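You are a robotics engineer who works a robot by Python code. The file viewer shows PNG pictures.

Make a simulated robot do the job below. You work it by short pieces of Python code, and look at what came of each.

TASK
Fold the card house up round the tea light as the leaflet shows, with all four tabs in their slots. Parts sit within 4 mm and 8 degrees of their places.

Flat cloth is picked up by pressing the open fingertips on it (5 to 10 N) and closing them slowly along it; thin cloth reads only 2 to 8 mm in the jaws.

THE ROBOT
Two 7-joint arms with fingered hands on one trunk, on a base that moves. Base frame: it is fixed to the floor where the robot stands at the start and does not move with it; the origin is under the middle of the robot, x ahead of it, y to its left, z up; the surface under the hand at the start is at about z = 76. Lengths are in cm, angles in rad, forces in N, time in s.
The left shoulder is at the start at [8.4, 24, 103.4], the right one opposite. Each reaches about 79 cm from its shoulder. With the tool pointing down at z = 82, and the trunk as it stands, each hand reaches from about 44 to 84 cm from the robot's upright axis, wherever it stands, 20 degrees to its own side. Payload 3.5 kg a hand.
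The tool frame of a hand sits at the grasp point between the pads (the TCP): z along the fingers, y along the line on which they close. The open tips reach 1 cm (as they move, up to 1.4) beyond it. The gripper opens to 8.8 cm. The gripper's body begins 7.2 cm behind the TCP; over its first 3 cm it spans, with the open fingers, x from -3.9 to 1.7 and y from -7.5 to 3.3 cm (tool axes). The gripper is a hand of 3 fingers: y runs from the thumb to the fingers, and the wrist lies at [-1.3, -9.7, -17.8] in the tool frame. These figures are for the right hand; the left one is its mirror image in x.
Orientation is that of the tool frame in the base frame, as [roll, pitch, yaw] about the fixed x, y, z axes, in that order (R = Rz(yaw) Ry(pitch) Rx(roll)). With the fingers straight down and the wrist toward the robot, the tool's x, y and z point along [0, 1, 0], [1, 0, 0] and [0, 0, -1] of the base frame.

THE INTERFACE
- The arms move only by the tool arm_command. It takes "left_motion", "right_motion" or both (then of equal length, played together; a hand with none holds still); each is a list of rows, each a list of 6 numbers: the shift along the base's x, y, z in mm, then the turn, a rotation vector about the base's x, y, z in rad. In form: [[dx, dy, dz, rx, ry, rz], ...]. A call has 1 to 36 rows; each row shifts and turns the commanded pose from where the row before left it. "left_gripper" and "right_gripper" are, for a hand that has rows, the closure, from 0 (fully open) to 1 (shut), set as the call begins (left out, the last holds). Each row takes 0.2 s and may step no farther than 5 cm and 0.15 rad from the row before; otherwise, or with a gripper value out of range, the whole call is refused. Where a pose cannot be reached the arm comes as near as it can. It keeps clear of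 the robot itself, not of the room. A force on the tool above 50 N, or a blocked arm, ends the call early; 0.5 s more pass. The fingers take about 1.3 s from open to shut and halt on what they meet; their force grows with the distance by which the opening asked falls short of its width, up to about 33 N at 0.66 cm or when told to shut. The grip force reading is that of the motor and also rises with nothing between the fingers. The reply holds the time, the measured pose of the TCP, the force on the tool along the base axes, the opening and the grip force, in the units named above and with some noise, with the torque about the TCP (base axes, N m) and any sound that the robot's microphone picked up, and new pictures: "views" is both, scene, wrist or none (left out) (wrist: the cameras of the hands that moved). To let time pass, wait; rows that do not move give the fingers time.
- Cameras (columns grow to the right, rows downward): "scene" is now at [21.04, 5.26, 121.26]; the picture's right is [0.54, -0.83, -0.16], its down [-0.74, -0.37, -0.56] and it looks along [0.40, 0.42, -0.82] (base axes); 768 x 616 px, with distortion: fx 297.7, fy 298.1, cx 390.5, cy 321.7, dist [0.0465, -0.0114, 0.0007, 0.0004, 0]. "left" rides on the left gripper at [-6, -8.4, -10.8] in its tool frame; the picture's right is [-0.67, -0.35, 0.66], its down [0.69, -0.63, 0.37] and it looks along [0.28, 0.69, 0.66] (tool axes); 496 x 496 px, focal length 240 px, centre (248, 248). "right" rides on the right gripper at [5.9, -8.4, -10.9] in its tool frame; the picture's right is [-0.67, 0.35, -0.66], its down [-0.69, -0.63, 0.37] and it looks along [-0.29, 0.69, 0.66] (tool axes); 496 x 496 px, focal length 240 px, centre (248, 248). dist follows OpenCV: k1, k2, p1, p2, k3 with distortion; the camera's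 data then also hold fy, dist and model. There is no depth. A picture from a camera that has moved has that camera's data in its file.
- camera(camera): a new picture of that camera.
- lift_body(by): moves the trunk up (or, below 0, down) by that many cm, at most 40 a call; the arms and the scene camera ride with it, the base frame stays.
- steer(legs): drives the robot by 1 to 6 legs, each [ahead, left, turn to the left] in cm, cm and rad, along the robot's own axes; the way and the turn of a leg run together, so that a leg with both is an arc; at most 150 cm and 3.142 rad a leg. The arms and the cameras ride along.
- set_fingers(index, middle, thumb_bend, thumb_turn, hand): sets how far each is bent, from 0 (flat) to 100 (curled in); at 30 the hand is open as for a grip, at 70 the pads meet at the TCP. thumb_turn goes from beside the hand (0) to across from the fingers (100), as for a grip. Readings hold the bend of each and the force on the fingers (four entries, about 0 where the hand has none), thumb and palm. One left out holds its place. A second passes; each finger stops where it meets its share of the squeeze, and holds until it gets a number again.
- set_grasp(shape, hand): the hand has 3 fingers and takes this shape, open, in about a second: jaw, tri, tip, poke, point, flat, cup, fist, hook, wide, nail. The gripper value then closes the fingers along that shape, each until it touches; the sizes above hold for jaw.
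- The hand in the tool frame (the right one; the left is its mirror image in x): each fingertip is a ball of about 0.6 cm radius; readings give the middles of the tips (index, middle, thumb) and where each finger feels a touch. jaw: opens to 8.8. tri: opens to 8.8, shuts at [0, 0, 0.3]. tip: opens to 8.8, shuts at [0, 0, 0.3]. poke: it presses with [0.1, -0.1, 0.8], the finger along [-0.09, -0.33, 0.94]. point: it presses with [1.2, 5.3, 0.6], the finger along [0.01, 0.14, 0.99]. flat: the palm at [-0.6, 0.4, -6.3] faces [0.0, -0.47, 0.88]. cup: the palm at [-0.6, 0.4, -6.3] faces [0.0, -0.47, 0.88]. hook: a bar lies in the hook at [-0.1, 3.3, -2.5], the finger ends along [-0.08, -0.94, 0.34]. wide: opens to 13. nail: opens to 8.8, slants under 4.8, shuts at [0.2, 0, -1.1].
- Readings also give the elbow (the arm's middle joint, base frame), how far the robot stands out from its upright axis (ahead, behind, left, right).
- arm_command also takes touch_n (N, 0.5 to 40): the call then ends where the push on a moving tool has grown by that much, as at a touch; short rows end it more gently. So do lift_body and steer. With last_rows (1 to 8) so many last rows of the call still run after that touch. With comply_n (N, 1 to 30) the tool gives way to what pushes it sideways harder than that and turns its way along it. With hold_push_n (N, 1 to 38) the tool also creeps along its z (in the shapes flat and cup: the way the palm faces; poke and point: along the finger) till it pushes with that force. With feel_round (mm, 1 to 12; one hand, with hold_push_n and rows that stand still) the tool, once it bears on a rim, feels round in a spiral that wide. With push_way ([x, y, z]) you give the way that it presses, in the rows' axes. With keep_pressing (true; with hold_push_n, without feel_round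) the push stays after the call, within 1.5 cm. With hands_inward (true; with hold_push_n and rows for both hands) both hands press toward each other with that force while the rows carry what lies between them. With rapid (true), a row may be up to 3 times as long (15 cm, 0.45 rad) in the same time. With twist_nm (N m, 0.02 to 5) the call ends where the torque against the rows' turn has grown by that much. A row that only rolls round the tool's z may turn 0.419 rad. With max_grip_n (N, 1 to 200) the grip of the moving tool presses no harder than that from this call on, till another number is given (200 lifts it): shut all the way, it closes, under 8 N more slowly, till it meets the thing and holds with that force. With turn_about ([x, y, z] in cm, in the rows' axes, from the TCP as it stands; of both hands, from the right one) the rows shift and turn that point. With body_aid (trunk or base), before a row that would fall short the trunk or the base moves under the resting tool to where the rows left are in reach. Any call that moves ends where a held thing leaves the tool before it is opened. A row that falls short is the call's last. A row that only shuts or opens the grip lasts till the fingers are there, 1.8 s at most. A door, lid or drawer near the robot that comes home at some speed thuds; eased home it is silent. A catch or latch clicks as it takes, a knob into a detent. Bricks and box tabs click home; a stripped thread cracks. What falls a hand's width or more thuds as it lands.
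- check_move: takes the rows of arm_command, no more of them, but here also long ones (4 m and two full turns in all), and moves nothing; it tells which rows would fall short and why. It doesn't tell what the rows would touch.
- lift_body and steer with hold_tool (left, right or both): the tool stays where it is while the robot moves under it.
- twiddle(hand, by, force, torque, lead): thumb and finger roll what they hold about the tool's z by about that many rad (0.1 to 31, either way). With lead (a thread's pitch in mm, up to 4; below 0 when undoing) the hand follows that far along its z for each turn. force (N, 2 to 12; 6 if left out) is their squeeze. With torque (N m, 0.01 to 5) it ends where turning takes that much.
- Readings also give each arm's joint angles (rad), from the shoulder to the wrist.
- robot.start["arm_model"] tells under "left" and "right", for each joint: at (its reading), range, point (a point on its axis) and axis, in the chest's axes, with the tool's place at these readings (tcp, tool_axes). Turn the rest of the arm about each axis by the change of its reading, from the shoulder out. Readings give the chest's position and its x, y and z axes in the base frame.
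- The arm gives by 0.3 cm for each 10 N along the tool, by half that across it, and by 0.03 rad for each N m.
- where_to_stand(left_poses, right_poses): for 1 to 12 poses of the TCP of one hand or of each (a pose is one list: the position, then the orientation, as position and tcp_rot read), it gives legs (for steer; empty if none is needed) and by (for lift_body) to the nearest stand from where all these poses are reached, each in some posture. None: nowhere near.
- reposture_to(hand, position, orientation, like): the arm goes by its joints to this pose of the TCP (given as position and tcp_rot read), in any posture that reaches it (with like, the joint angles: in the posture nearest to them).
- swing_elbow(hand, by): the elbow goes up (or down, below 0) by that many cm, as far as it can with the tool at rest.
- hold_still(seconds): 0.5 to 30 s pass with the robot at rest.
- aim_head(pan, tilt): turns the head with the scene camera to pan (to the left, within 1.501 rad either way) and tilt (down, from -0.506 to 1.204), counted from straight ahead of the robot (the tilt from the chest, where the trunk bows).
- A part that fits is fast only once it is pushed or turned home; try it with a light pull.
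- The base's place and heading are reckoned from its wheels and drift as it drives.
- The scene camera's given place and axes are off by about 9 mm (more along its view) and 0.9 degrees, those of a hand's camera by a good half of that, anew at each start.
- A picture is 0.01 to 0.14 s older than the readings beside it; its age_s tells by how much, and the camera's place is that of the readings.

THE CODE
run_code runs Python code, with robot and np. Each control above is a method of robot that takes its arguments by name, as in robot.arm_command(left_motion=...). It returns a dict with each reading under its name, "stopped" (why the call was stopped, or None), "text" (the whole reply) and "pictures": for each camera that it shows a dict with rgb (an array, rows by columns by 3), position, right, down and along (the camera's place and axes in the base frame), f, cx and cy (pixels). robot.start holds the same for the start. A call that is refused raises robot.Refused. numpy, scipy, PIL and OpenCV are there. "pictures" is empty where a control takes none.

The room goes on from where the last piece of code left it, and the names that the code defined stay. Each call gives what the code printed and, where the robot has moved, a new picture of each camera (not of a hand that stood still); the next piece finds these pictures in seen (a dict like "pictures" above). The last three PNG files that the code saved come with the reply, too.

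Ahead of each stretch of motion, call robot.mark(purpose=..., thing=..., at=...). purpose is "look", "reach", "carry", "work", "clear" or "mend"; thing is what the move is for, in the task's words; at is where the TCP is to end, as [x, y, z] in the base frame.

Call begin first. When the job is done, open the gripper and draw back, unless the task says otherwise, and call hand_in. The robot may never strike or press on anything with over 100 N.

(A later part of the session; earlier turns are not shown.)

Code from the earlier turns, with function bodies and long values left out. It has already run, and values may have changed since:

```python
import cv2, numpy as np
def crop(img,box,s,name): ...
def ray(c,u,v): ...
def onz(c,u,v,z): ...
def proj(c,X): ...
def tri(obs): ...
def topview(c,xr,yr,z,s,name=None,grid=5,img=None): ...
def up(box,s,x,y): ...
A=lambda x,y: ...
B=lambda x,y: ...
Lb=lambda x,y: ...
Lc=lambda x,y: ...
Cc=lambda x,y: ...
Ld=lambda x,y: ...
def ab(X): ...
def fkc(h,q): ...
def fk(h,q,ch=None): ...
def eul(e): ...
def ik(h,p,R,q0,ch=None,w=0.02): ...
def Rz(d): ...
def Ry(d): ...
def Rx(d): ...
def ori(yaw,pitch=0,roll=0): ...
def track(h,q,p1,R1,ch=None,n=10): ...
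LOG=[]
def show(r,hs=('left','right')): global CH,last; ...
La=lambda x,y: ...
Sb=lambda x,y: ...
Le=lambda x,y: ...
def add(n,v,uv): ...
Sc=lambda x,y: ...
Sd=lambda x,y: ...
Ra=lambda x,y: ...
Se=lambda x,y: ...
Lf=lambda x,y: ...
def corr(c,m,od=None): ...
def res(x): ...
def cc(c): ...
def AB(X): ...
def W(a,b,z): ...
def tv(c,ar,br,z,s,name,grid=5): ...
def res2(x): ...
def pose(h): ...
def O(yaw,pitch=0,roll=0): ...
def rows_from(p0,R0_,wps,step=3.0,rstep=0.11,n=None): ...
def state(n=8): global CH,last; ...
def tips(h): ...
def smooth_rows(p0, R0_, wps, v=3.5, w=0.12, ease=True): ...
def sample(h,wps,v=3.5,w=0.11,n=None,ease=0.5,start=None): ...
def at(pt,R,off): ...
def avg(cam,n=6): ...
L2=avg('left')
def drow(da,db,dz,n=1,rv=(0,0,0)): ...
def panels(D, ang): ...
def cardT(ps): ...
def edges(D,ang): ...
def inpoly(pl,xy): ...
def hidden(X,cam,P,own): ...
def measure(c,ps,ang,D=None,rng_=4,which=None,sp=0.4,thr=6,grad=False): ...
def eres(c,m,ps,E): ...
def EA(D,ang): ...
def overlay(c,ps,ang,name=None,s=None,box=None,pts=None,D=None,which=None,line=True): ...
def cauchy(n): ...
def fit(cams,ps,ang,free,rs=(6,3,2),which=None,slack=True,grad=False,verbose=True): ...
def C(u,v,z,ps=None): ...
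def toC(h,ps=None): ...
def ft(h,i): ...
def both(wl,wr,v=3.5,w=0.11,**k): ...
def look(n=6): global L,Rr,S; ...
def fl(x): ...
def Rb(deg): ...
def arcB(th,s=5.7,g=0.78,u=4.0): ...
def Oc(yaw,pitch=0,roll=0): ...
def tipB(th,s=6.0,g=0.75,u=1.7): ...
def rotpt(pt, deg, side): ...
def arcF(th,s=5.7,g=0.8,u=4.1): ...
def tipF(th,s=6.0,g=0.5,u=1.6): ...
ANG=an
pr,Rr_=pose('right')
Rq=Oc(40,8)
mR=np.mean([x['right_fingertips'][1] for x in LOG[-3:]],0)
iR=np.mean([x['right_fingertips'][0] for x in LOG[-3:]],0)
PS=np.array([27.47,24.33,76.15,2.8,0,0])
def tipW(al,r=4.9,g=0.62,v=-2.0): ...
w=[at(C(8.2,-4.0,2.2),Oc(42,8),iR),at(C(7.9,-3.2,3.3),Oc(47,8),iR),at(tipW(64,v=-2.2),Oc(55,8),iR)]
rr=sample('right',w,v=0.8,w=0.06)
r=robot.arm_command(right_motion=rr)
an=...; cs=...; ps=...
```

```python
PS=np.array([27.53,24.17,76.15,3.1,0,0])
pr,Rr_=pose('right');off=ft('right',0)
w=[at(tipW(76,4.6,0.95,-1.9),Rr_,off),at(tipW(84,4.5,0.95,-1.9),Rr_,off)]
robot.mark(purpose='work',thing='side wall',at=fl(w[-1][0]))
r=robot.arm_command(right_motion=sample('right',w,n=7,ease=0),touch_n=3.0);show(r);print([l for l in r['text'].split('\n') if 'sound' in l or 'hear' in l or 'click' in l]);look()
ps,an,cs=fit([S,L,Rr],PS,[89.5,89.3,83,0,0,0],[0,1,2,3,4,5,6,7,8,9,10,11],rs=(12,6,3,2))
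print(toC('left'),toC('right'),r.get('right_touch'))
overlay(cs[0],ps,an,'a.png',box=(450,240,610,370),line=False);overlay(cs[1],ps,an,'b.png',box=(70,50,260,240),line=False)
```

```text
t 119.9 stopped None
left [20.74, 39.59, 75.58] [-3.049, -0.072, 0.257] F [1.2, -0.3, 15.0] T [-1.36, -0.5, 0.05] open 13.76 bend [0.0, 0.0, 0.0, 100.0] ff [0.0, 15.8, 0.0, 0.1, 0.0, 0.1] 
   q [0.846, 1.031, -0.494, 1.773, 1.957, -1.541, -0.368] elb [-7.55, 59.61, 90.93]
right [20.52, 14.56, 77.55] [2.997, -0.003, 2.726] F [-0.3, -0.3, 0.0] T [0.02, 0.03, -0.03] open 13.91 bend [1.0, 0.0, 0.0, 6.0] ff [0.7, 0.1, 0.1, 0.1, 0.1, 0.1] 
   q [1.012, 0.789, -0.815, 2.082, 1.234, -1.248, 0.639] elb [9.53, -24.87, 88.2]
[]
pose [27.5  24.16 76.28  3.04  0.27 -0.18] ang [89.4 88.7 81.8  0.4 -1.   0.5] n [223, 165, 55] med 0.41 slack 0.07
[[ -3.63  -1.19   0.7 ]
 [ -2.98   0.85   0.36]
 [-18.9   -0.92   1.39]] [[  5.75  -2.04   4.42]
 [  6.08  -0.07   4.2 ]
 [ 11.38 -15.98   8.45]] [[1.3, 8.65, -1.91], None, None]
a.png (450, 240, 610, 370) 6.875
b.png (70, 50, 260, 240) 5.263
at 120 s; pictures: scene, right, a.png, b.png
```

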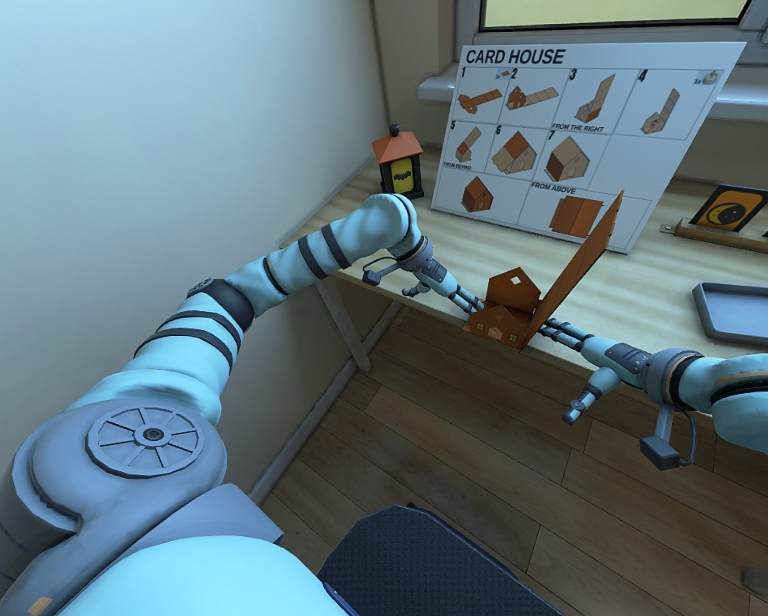

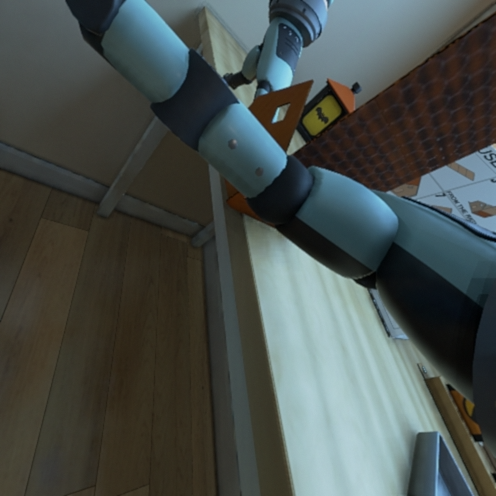

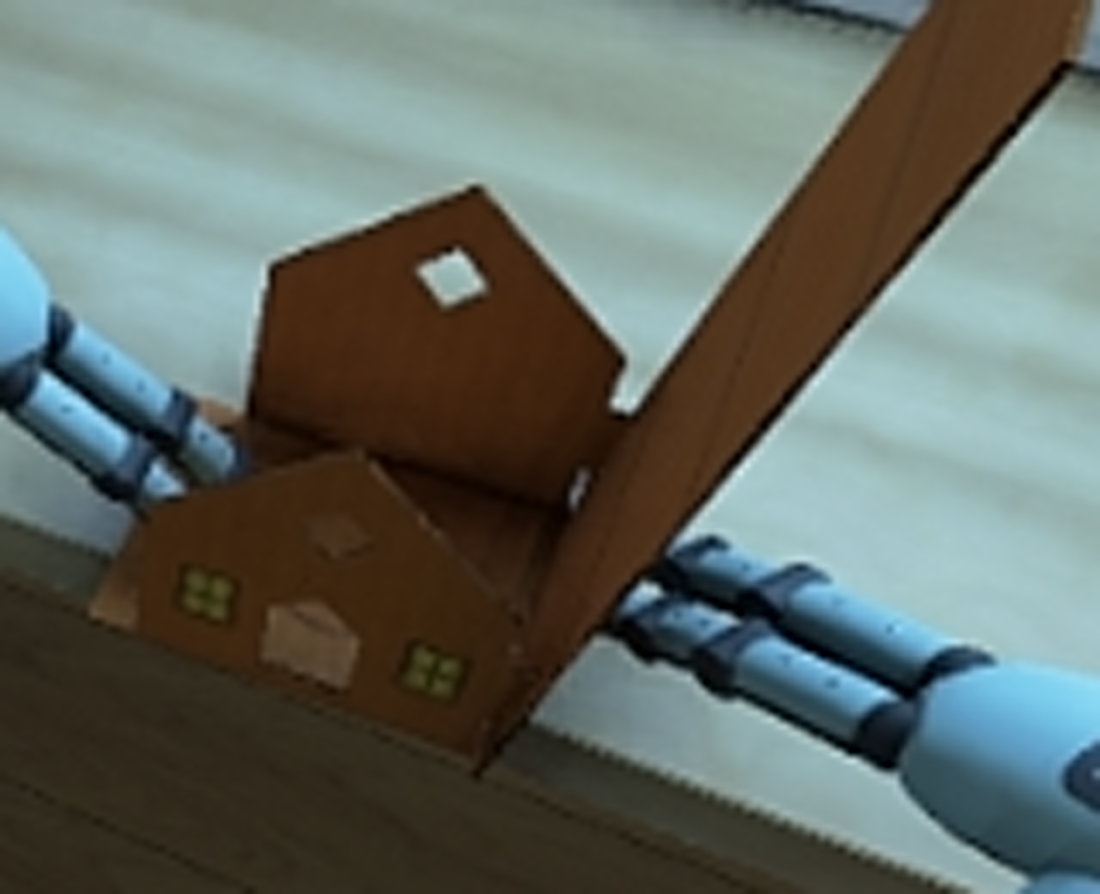

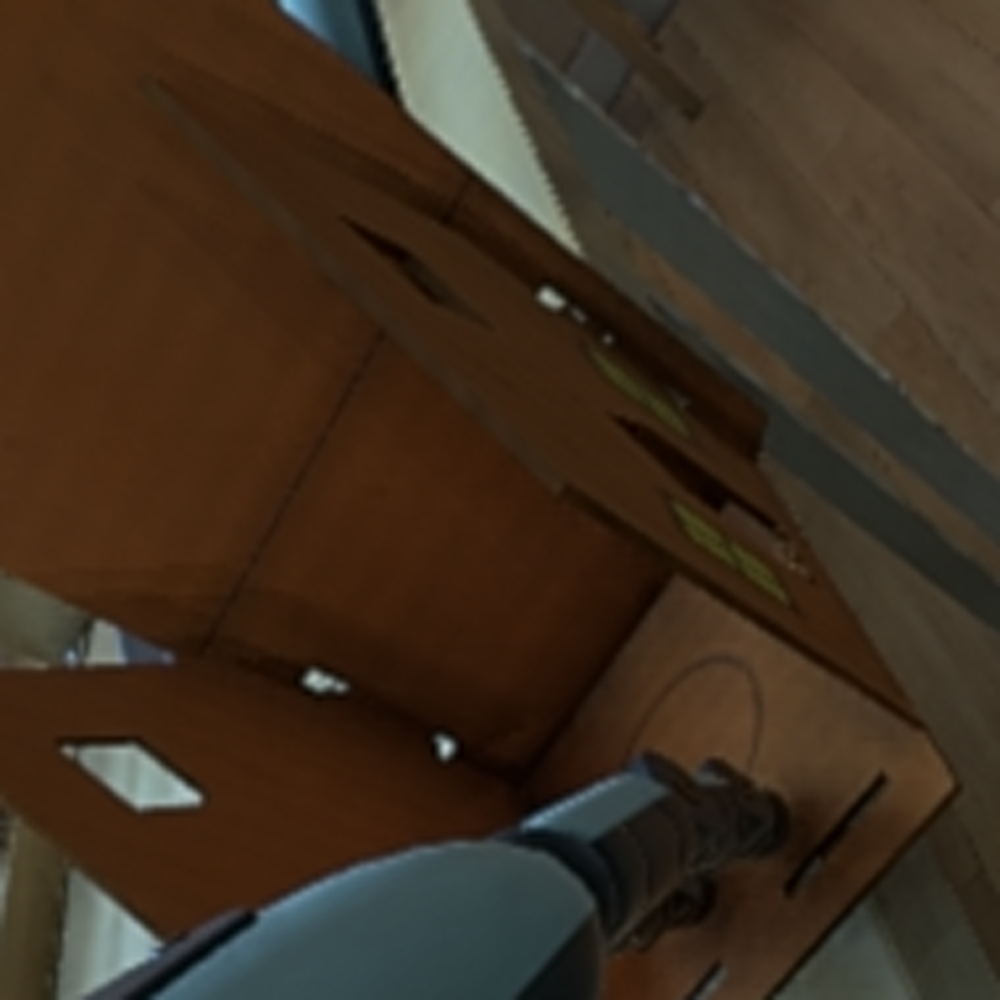

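```python
def snd(r): print({k:v for k,v in r.items() if k not in robot.start and k not in('left_touch','right_touch')})
d=np.array(C(-1.1,0,0.05))-np.array(C(0,0,0))
robot.mark(purpose='work',thing='side wall',at=fl(pose('right')[0]+W(*d)))
r=robot.arm_command(right_motion=drow(d[0],d[1],d[2],8),touch_n=4.5);show(r);snd(r);look()
ps,an,cs=fit([S,L,Rr],PS,[89.5,89.3,90,0,0,0],[0,1,2,3,4,5,6,7,8,9,10,11],rs=(8,4,2))
print(toC('left'),toC('right'),r.get('right_touch'))
overlay(cs[0],ps,an,'a.png',box=(450,240,610,370),line=False);overlay(cs[1],ps,an,'b.png',box=(70,50,260,240),line=False)
```

```text
t 122.0 stopped stopped in row 8 (right hand): the force on the tool changed by as much as was asked; the commanded pose now lies on the row's line, as far along as the tool got
left [20.73, 39.61, 75.56] [-3.043, -0.071, 0.257] F [-0.1, 1.2, 14.9] T [-1.3, -0.46, 0.0] open 13.69 bend [0.0, 0.0, 0.0, 100.0] ff [1.2, 13.9, 0.1, 0.1, 0.0, 0.0] 
   q [0.85, 1.031, -0.499, 1.773, 1.955, -1.545, -0.365] elb [-7.19, 59.46, 90.82]
right [20.5, 15.37, 77.67] [2.997, -0.004, 2.723] F [0.7, -1.5, -0.3] T [-0.02, 0.02, -0.09] open 13.94 bend [1.0, 0.0, 0.0, 6.0] ff [1.2, 0.0, 0.0, 0.1, 0.0, 0.1] 
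   q [1.021, 0.766, -0.824, 2.077, 1.218, -1.258, 0.66] elb [9.98, -23.67, 87.8]
{'left_still pressing with': 15, "right joints allow a turn about the tool's z of": [1.745, -4.538], 'stopped in row 8 (right hand)': "the force on the tool changed by as much as was asked; the commanded pose now lies on the row's line, as far along as the tool got"}
pose [27.61 24.18 76.19  3.09  0.15 -0.3 ] ang [89.1 88.9 89.2  2.9 -1.4 -2.3] n [132, 157, 39] med 0.37 slack 0.12
[[ -3.76  -1.14   0.56]
 [ -2.93   0.84   0.37]
 [-18.91  -0.93   1.42]] [[  4.97  -1.84   4.56]
 [  5.3    0.1    4.32]
 [ 10.55 -15.83   8.58]] [[1.19, 8.54, -1.77], None, None]
a.png (450, 240, 610, 370) 6.875
b.png (70, 50, 260, 240) 5.263
at 122 s; pictures: scene, right, a.png, b.png
```

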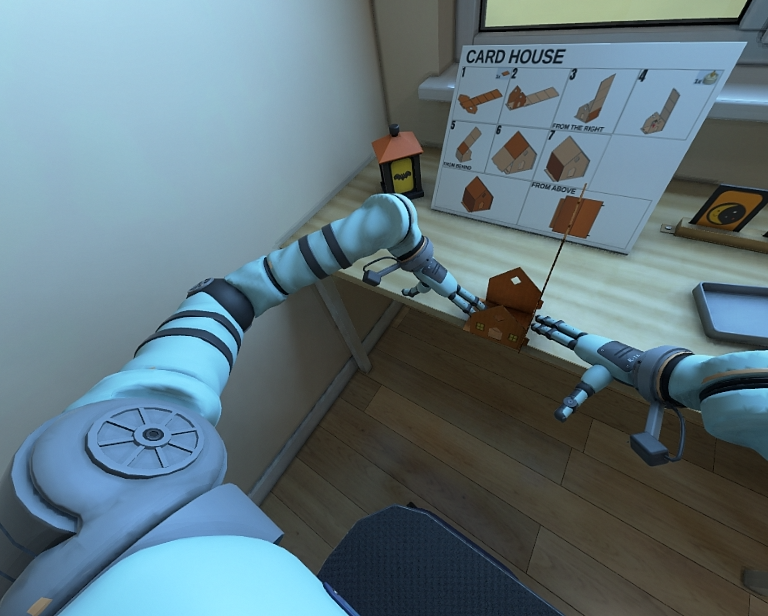

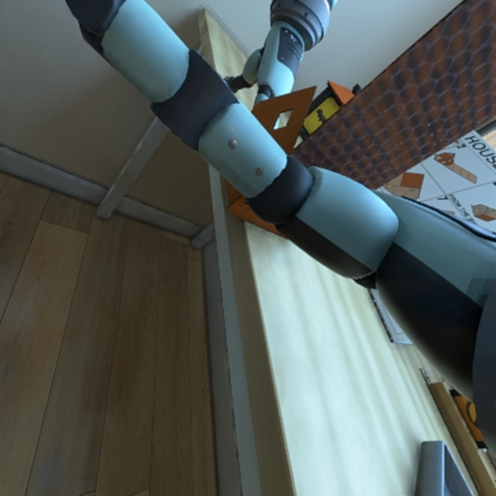

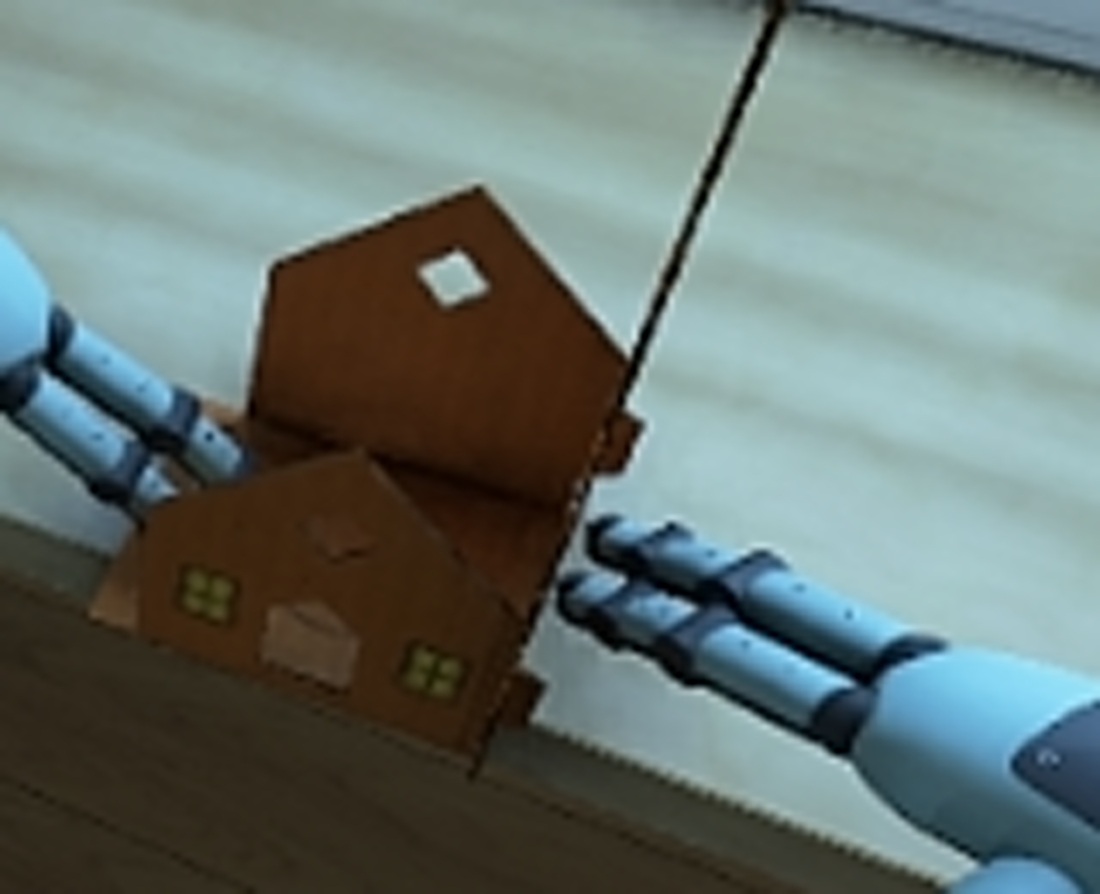

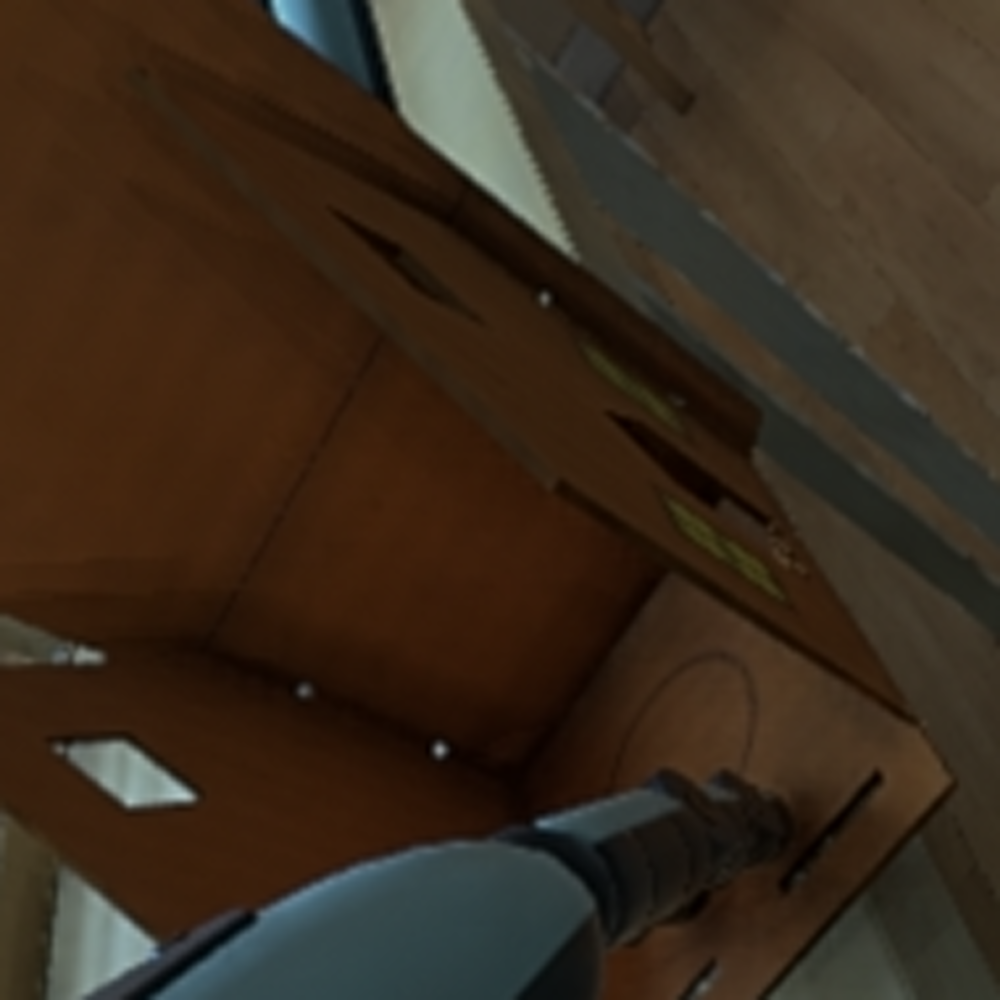

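```python
print(r['text'][-400:])
r=robot.hold_still(seconds=3);show(r);snd(r)
d=np.array(C(0.6,0,0))-np.array(C(0,0,0))
robot.mark(purpose='clear',thing='side wall',at=fl(pose('right')[0]+W(*d)))
r=robot.arm_command(right_motion=drow(d[0],d[1],d[2],3));show(r);snd(r);look()
ps,an,cs=fit([S,L,Rr],PS,[89.5,89.3,88,0,0,0],[0,1,2,3,4,5,6,7,8,9,10,11],rs=(8,4,2))
print(toC('left'),toC('right'),r.get('right_touch'))
overlay(cs[0],ps,an,'a.png',box=(450,170,640,370),line=False)
```

```text
x, y, heading: [-28.02, 10.01, 0.141]
stands out: [56.6, 25.6, 53.8, 45.7]
chest position: [-22.18, 10.75, 103.95]
chest axes: [[0.9496, 0.1379, -0.2815], [-0.1437, 0.9896, 0.0001], [0.2786, 0.0404, 0.9596]]
head pan, tilt: [0.593, 0.731]
stopped in row 8 (right hand): the force on the tool changed by as much as was asked; the commanded pose now lies on the row's line, as far along as the tool got
t 125.0 stopped None
left [20.8, 39.66, 75.33] [-3.043, -0.072, 0.256] F [-0.9, 4.2, 12.1] T [-1.17, -0.42, 0.03] open 13.72 bend [0.0, 0.0, 0.0, 100.0] ff [0.5, 12.5, 0.0, 0.0, 0.0, 0.1] 
   q [0.848, 1.031, -0.497, 1.773, 1.955, -1.545, -0.367] elb [-7.19, 59.46, 90.82]
right [20.52, 15.37, 77.63] [2.995, -0.006, 2.723] F [-0.3, -2.6, 0.3] T [0.12, 0.0, -0.04] open 13.94 bend [1.0, 0.0, 0.0, 6.0] ff [3.0, 0.0, 0.0, 0.0, 0.1, 0.0] 
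   q [1.019, 0.766, -0.822, 2.075, 1.216, -1.253, 0.654] elb [9.98, -23.67, 87.8]
{'left_mean force': [-0.3, 0.56, 15.3], 'left_still pressing with': 15, 'right_mean force': [0.44, -1.52, -0.32]}
t 126.2 stopped None
left [20.78, 39.61, 75.2] [-3.045, -0.066, 0.254] F [-2.1, 0.6, 13.4] T [-1.24, -0.43, -0.1] open 13.99 bend [0.0, 0.0, 0.0, 100.0] ff [0.9, 13.2, 0.0, 0.0, 0.1, 0.0] 
   q [0.846, 1.026, -0.499, 1.763, 1.957, -1.545, -0.377] elb [-7.45, 59.54, 90.65]
right [20.63, 14.87, 77.74] [2.999, -0.003, 2.725] F [0.0, -0.3, 0.8] T [0.02, 0.01, 0.0] open 13.92 bend [0.0, 0.0, 0.0, 6.0] ff [0.4, 0.1, 0.0, 0.0, 0.0, 0.1] 
   q [1.016, 0.782, -0.819, 2.077, 1.23, -1.248, 0.642] elb [9.9, -24.32, 88.24]
{'left_still pressing with': 15, "right joints allow a turn about the tool's z of": [1.745, -4.538]}
pose [27.63 24.15 76.25  3.2   0.21 -0.15] ang [89.3 88.8 86.2  0.4 -0.1 -1.1] n [211, 160, 46] med 0.37 slack 0.09
[[ -3.3   -1.31   0.5 ]
 [ -2.5    0.85   0.48]
 [-18.91  -0.85   1.04]] [[  5.51  -1.87   4.74]
 [  5.8    0.11   4.37]
 [ 11.07 -15.8    8.65]] [[1.21, 8.62, -1.91], None, None]
a.png (450, 170, 640, 370) 5.0
at 126 s; pictures: scene, right, left, a.png
```

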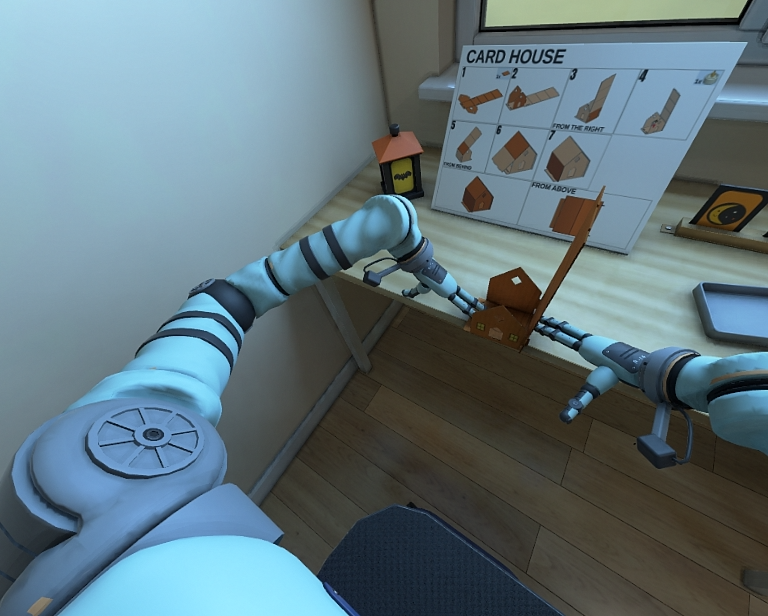

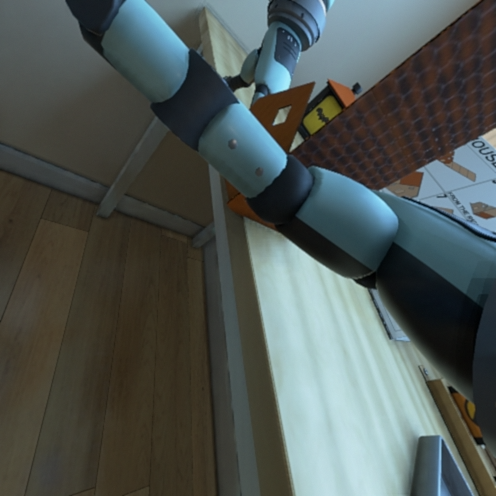

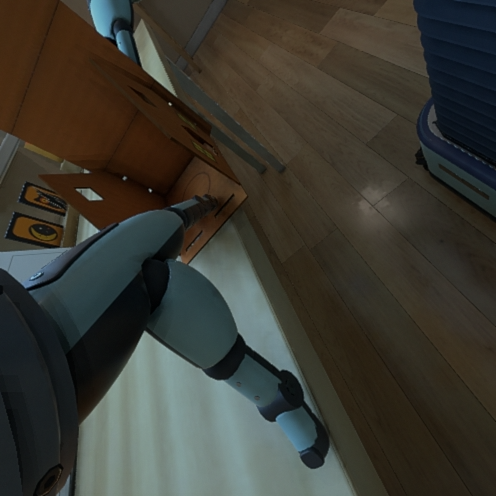

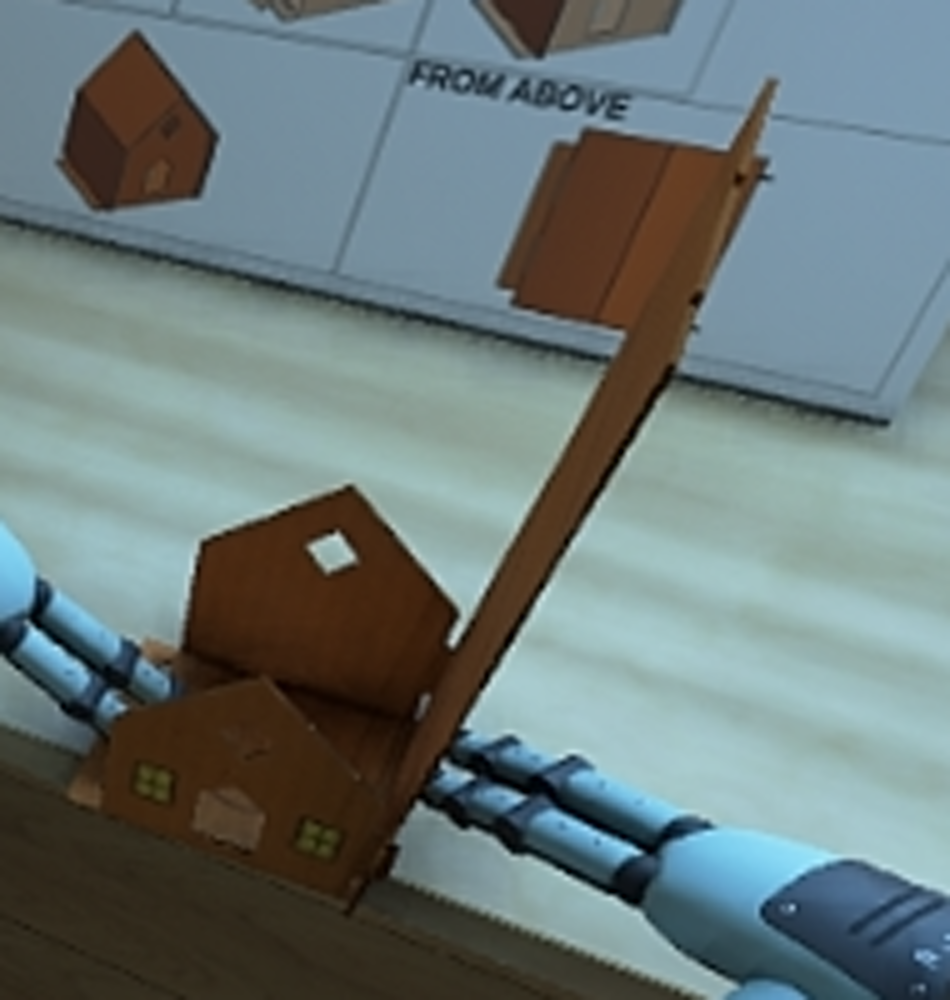

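```python
keys=set(robot.start)
for x in LOG:
    for l in x['text'].split('\n'):
        k=l.split(':')[0]
        if k not in keys and not any(s in k for s in('touch','joints allow','still pressing','stopped in')): print(x['t'],l)
crop(cv2.convertScaleAbs(L['rgb'],alpha=2.2),(90,70,250,230),7,'a.png')
crop(L2['rgb'],(240,140,300,200),16,'b.png')
```

```text
41.5 left_mean force: [0.07, -0.12, -0.11]
41.5 right_mean force: [-0.05, -0.13, -0.08]
62.7 left_mean force: [-0.26, 0.07, 0.02]
62.7 right_mean force: [0.19, -0.09, 0.02]
64.9 left_mean force: [-0.15, 0.54, 1.9]
64.9 right_mean force: [0.0, -0.01, -0.14]
73.4 left_mean force: [-0.64, 0.74, 7.29]
73.4 right_mean force: [-0.05, -0.12, 0.02]
125.0 left_mean force: [-0.3, 0.56, 15.3]
125.0 right_mean force: [0.44, -1.52, -0.32]
at 126 s; pictures: a.png, b.png
```

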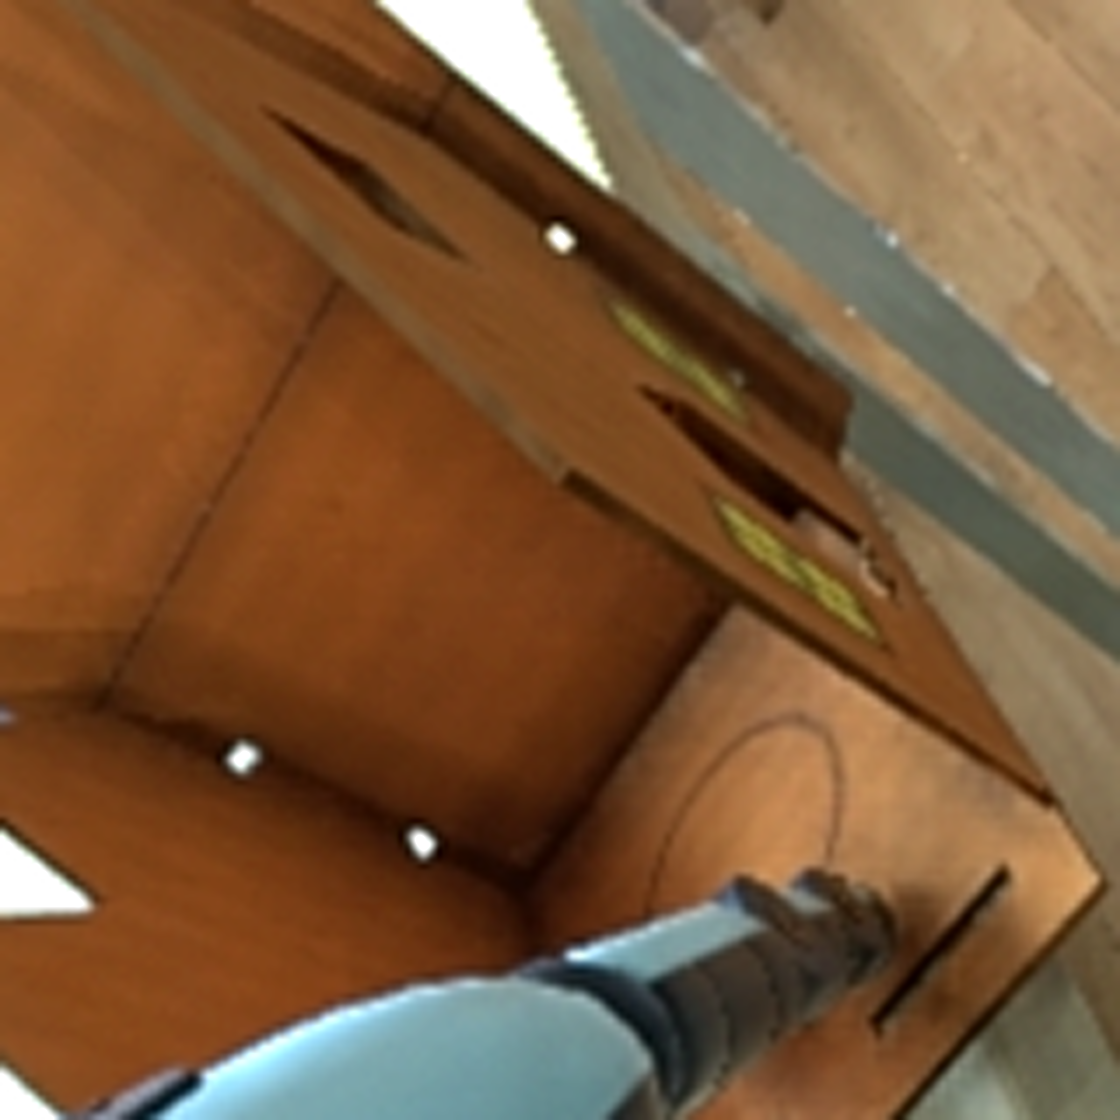

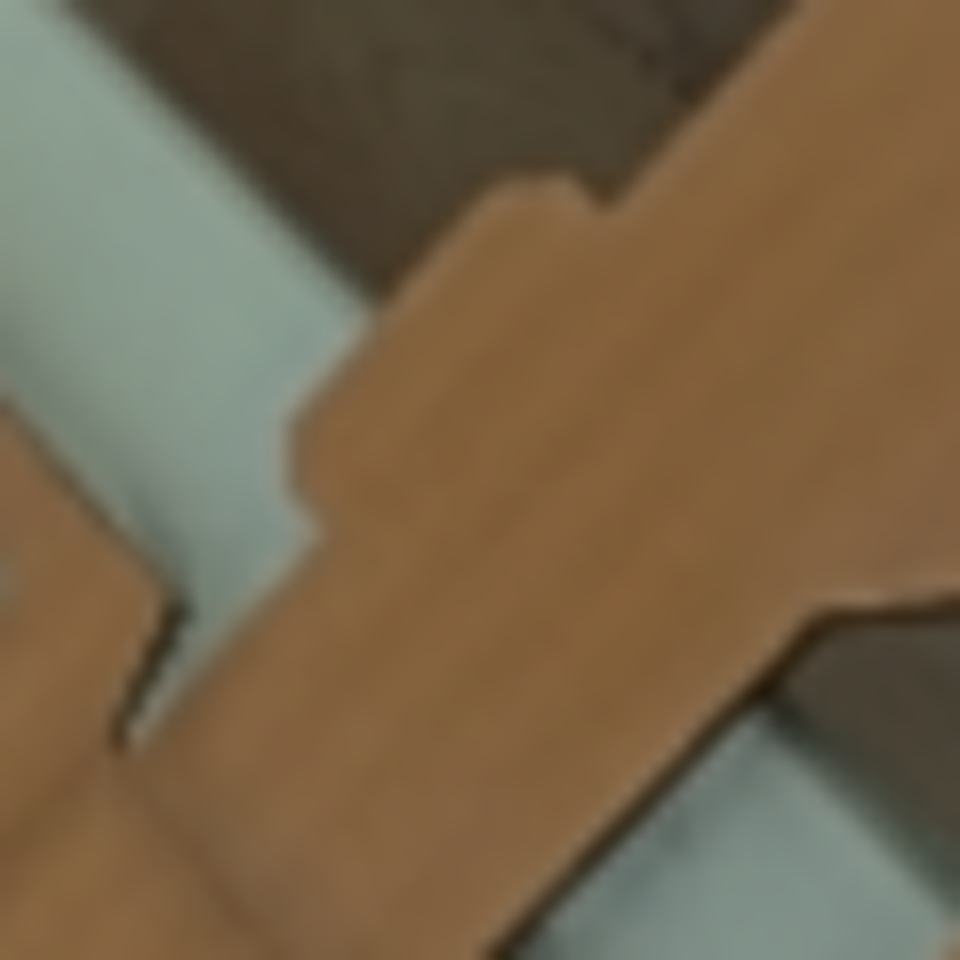

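```python
d=np.array(C(-0.9,0,-0.1))-np.array(C(0,0,0))
robot.mark(purpose='work',thing='side wall',at=fl(pose('right')[0]+W(*d)))
r=robot.arm_command(right_motion=drow(d[0],d[1],d[2],6),touch_n=6);show(r,('right',));snd(r);print(toC('right'))
r=robot.hold_still(seconds=20);show(r);snd(r)
look();ps,an,cs=fit([S,L,Rr],PS,[89.5,89.3,89,0,0,0],[0,1,2,3,4,5,6,7,8,9,10,11],rs=(8,4,2))
d=np.array(C(0.7,0,0))-np.array(C(0,0,0))
robot.mark(purpose='clear',thing='side wall',at=fl(pose('right')[0]+W(*d)))
r=robot.arm_command(right_motion=drow(d[0],d[1],d[2],3)+[[0.]*6]*3);show(r);snd(r);look()
ps,an,cs=fit([S,L,Rr],PS,[89.5,89.3,88,0,0,0],[0,1,2,3,4,5,6,7,8,9,10,11],rs=(8,4,2))
print(toC('left'),toC('right'),r.get('right_touch'))
overlay(cs[0],ps,an,'a.png',box=(450,170,640,370),line=False)
```

```text
t 128.2 stopped stopped in row 6 (right hand): the force on the tool changed by as much as was asked; the commanded pose now lies on the row's line, as far along as the tool got
right [20.29, 15.45, 77.62] [2.995, -0.006, 2.722] F [-0.3, -1.8, 0.3] T [0.12, -0.01, -0.08] open 13.97 bend [1.0, 0.0, 0.0, 6.0] ff [2.5, 0.0, 0.0, 0.1, 0.0, 0.1] 
   q [1.021, 0.761, -0.827, 2.073, 1.211, -1.255, 0.66] elb [9.93, -23.65, 87.87]
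{'left_still pressing with': 15, "right joints allow a turn about the tool's z of": [1.745, -4.538], 'stopped in row 6 (right hand)': "the force on the tool changed by as much as was asked; the commanded pose now lies on the row's line, as far along as the tool got"}
[[  4.94  -1.97   4.56]
 [  5.19  -0.08   4.28]
 [ 10.44 -16.01   8.54]]
t 148.2 stopped None
left [20.86, 39.48, 75.45] [-3.045, -0.07, 0.255] F [0.0, -0.4, 15.2] T [-1.25, -0.43, -0.01] open 13.79 bend [0.0, 0.0, 0.0, 100.0] ff [0.6, 14.4, 0.0, 0.1, 0.0, 0.0] 
   q [0.848, 1.031, -0.497, 1.772, 1.955, -1.543, -0.37] elb [-7.24, 59.37, 90.91]
right [20.29, 15.47, 77.62] [2.995, -0.006, 2.723] F [0.9, -3.0, -0.1] T [0.06, -0.01, -0.07] open 13.96 bend [1.0, 0.0, 0.0, 6.0] ff [2.6, 0.0, 0.0, 0.0, 0.0, 0.0] 
   q [1.023, 0.761, -0.827, 2.073, 1.213, -1.257, 0.66] elb [10.31, -23.79, 87.65]
{'left_mean force': [0.12, -2.03, 15.34], 'left_still pressing with': 15, 'right_mean force': [0.31, -2.11, 0.22]}
pose [27.64 24.34 76.18  2.33  0.06 -0.3 ] ang [ 89.   88.9  89.3   2.7  -0.9 -11. ] n [124, 156, 41] med 0.37 slack 0.07
t 149.8 stopped None
left [20.86, 39.46, 75.44] [-3.047, -0.074, 0.253] F [-0.1, -2.3, 15.5] T [-1.33, -0.48, -0.06] open 13.83 bend [0.0, 0.0, 0.0, 100.0] ff [0.1, 15.1, 0.0, 0.1, 0.0, 0.1] 
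   q [0.846, 1.03, -0.497, 1.772, 1.955, -1.541, -0.372] elb [-7.24, 59.37, 90.91]
right [20.57, 14.89, 77.52] [2.997, -0.002, 2.724] F [0.3, -0.4, -1.1] T [0.0, -0.02, -0.03] open 13.9 bend [0.0, 0.0, 0.0, 6.0] ff [0.3, 0.0, 0.1, 0.0, 0.1, 0.0] 
   q [1.016, 0.78, -0.822, 2.079, 1.225, -1.248, 0.646] elb [9.74, -24.17, 87.9]
{'left_mean force': [-0.42, -1.41, 15.24], 'left_still pressing with': 15, 'right_mean force': [0.18, -0.29, -0.02], "right joints allow a turn about the tool's z of": [1.745, -4.538]}
pose [27.58 24.33 76.17  2.46  0.34 -0.19] ang [89.3 88.7 84.5  1.  -1.5  8.2] n [196, 157, 48] med 0.4 slack 0.06
[[ -3.42  -1.16   0.63]
 [ -2.66   0.81   0.25]
 [-18.75  -0.81   1.27]] [[  5.46  -1.92   4.5 ]
 [  5.77   0.06   4.17]
 [ 11.04 -15.87   8.41]] [[1.33, 8.74, -1.9], None, None]
a.png (450, 170, 640, 370) 5.0
at 150 s; pictures: scene, a.png
```

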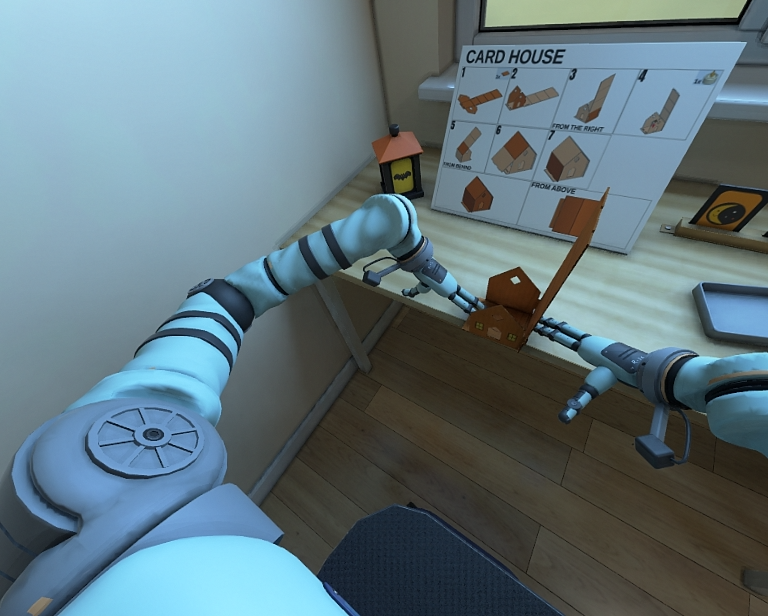

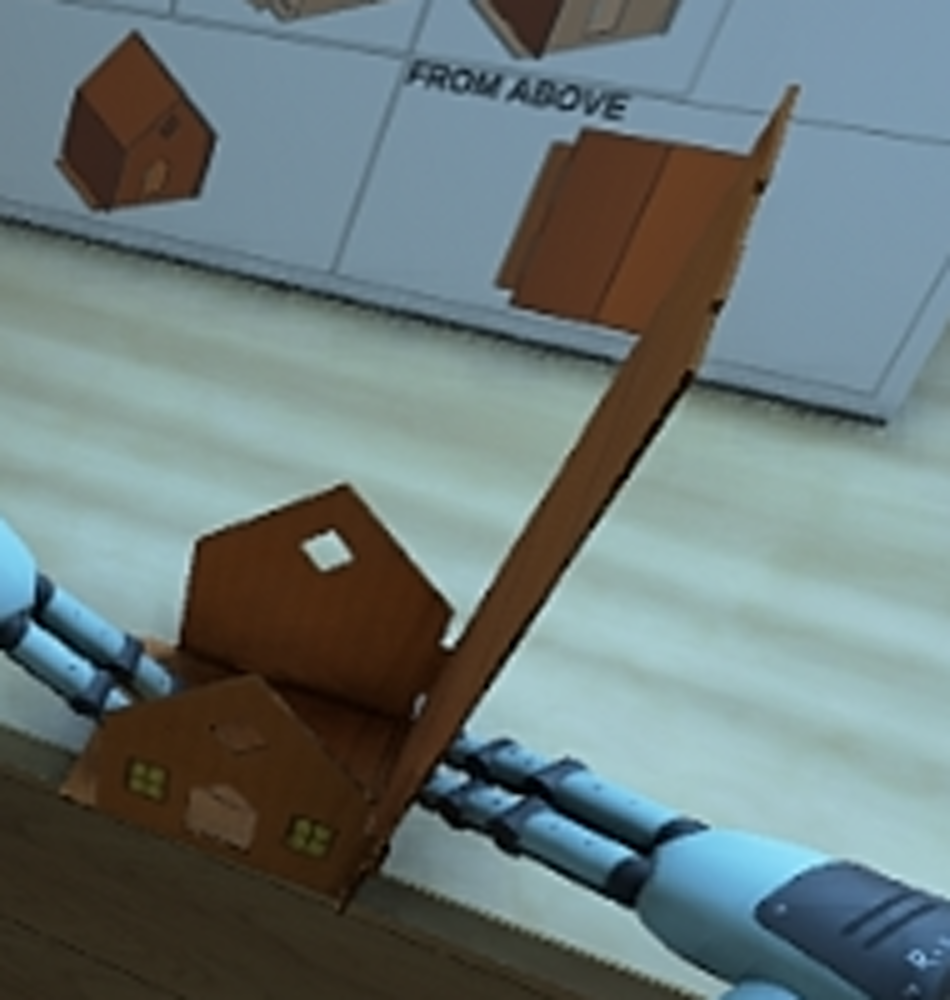

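```python
PS=np.array([27.58,24.33,76.15,2.45,0,0])
pr,Rr_=pose('right');off=ft('right',0)
w=[at(tipW(77,4.6,0.8,-1.9),Rr_,off)]
r=robot.arm_command(right_motion=sample('right',w,n=3)+[[0.]*6]*3);show(r,('right',));snd(r);look()
for a0 in (78,84): ps,an,cs=fit([S,L,Rr],PS,[89.5,89.3,a0,0,0,0],[0,1,2,3,4,6,7,8,9,10,11],rs=(8,4,2))
print(toC('right'),r.get('right_touch'))
overlay(cs[0],ps,an,'a.png',box=(450,170,680,370),line=False)
```

```text
t 151.1 stopped None
right [20.73, 14.31, 77.35] [2.997, -0.002, 2.724] F [0.1, -0.5, -0.4] T [-0.03, 0.02, 0.02] open 13.9 bend [0.0, 0.0, 0.0, 6.0] ff [0.2, 0.1, 0.0, 0.0, 0.0, 0.0] 
   q [1.004, 0.796, -0.817, 2.079, 1.229, -1.232, 0.627] elb [9.82, -24.66, 88.09]
{'left_mean force': [-0.13, -1.45, 15.84], 'left_still pressing with': 15, 'right_mean force': [-0.1, -0.44, 0.05], "right joints allow a turn about the tool's z of": [1.745, -4.538]}
pose [27.57 24.3  76.24  2.43  0.25  0.  ] ang [89.6 88.7 77.6 -0.4 -0.6  0.9] n [224, 159, 62] med 0.36 slack 0.06
pose [27.59 24.3  76.23  2.37  0.25  0.  ] ang [ 89.5  88.7  77.4   0.1  28.  -25.4] n [157, 159, 59] med 0.42 slack 0.06
[[  6.24  -1.87   4.33]
 [  6.53   0.11   4.  ]
 [ 11.98 -15.75   8.24]] None
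a.png (450, 170, 680, 370) 4.783
at 151 s; pictures: scene, right, a.png
```

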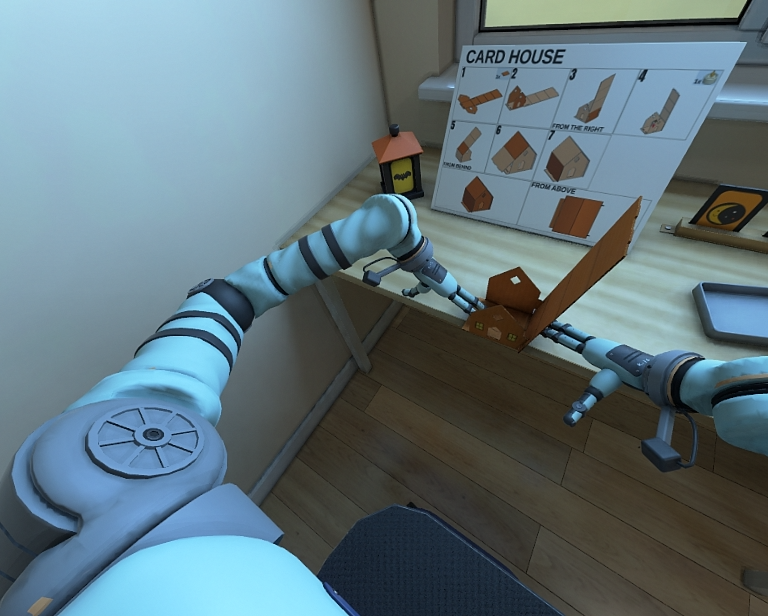

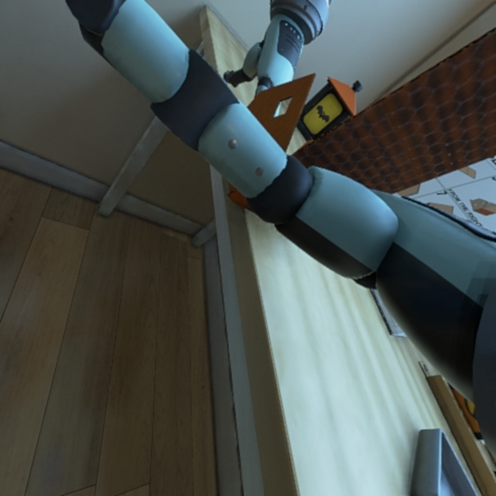

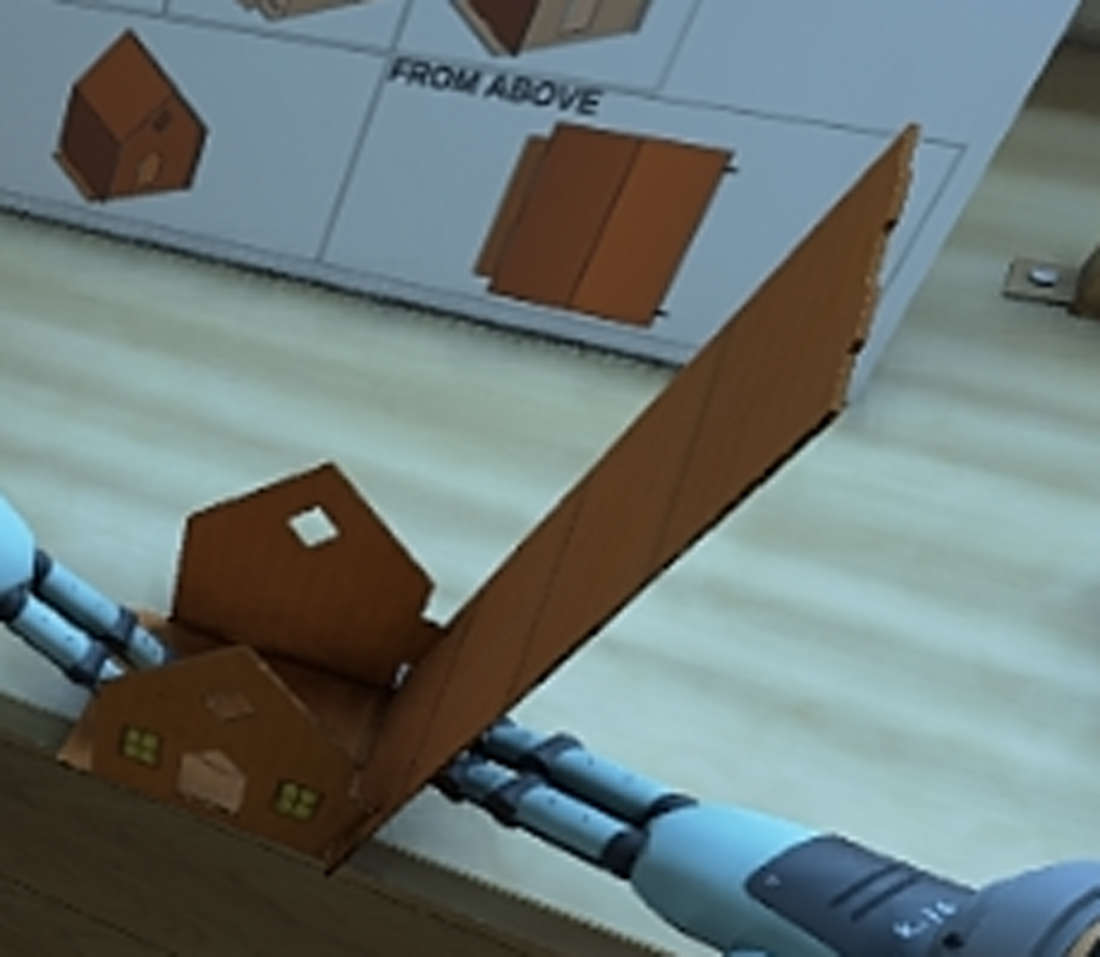

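```python
pr,Rr_=pose('right');off=ft('right',0)
w=[at(tipW(70,4.6,0.85,-1.9),Rr_,off),at(tipW(63,4.6,0.85,-1.9),Rr_,off)]
r=robot.arm_command(right_motion=sample('right',w,n=5)+[[0.]*6]*3);show(r,('right',));snd(r);look()
for a0 in (64,72): ps,an,cs=fit([S,L,Rr],PS,[89.5,89.3,a0,0,0,0],[0,1,2,3,4,6,7,8,9,10,11],rs=(8,4,2))
print(toC('right'),r.get('right_touch'))
overlay(cs[0],ps,an,'a.png',box=(450,170,720,370))
```

```text
t 152.8 stopped None
right [20.77, 13.31, 76.87] [2.997, -0.002, 2.724] F [-0.6, 0.1, -0.3] T [0.01, 0.0, 0.01] open 13.9 bend [0.0, 0.0, 0.0, 6.0] ff [0.0, 0.0, 0.0, 0.0, 0.1, 0.0] 
   q [0.981, 0.82, -0.808, 2.084, 1.232, -1.208, 0.595] elb [8.96, -25.5, 88.07]
{'left_mean force': [0.03, -1.77, 15.34], 'left_still pressing with': 15, 'right_mean force': [0.22, -0.14, -0.39], "right joints allow a turn about the tool's z of": [1.745, -4.538]}
pose [27.56 24.31 76.24  2.5   0.36  0.  ] ang [89.6 88.6 64.  -0.5 -1.   2.2] n [238, 174, 70] med 0.36 slack 0.14
pose [27.56 24.32 76.27  2.5   0.12  0.  ] ang [89.3 88.9 63.6 -0.1 41.5  4.7] n [169, 171, 68] med 0.36 slack 0.12
[[  7.15  -1.98   3.86]
 [  7.52  -0.04   3.52]
 [ 12.97 -15.9    7.76]] None
a.png (450, 170, 720, 370) 4.074
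at 153 s; pictures: scene, right, a.png
```

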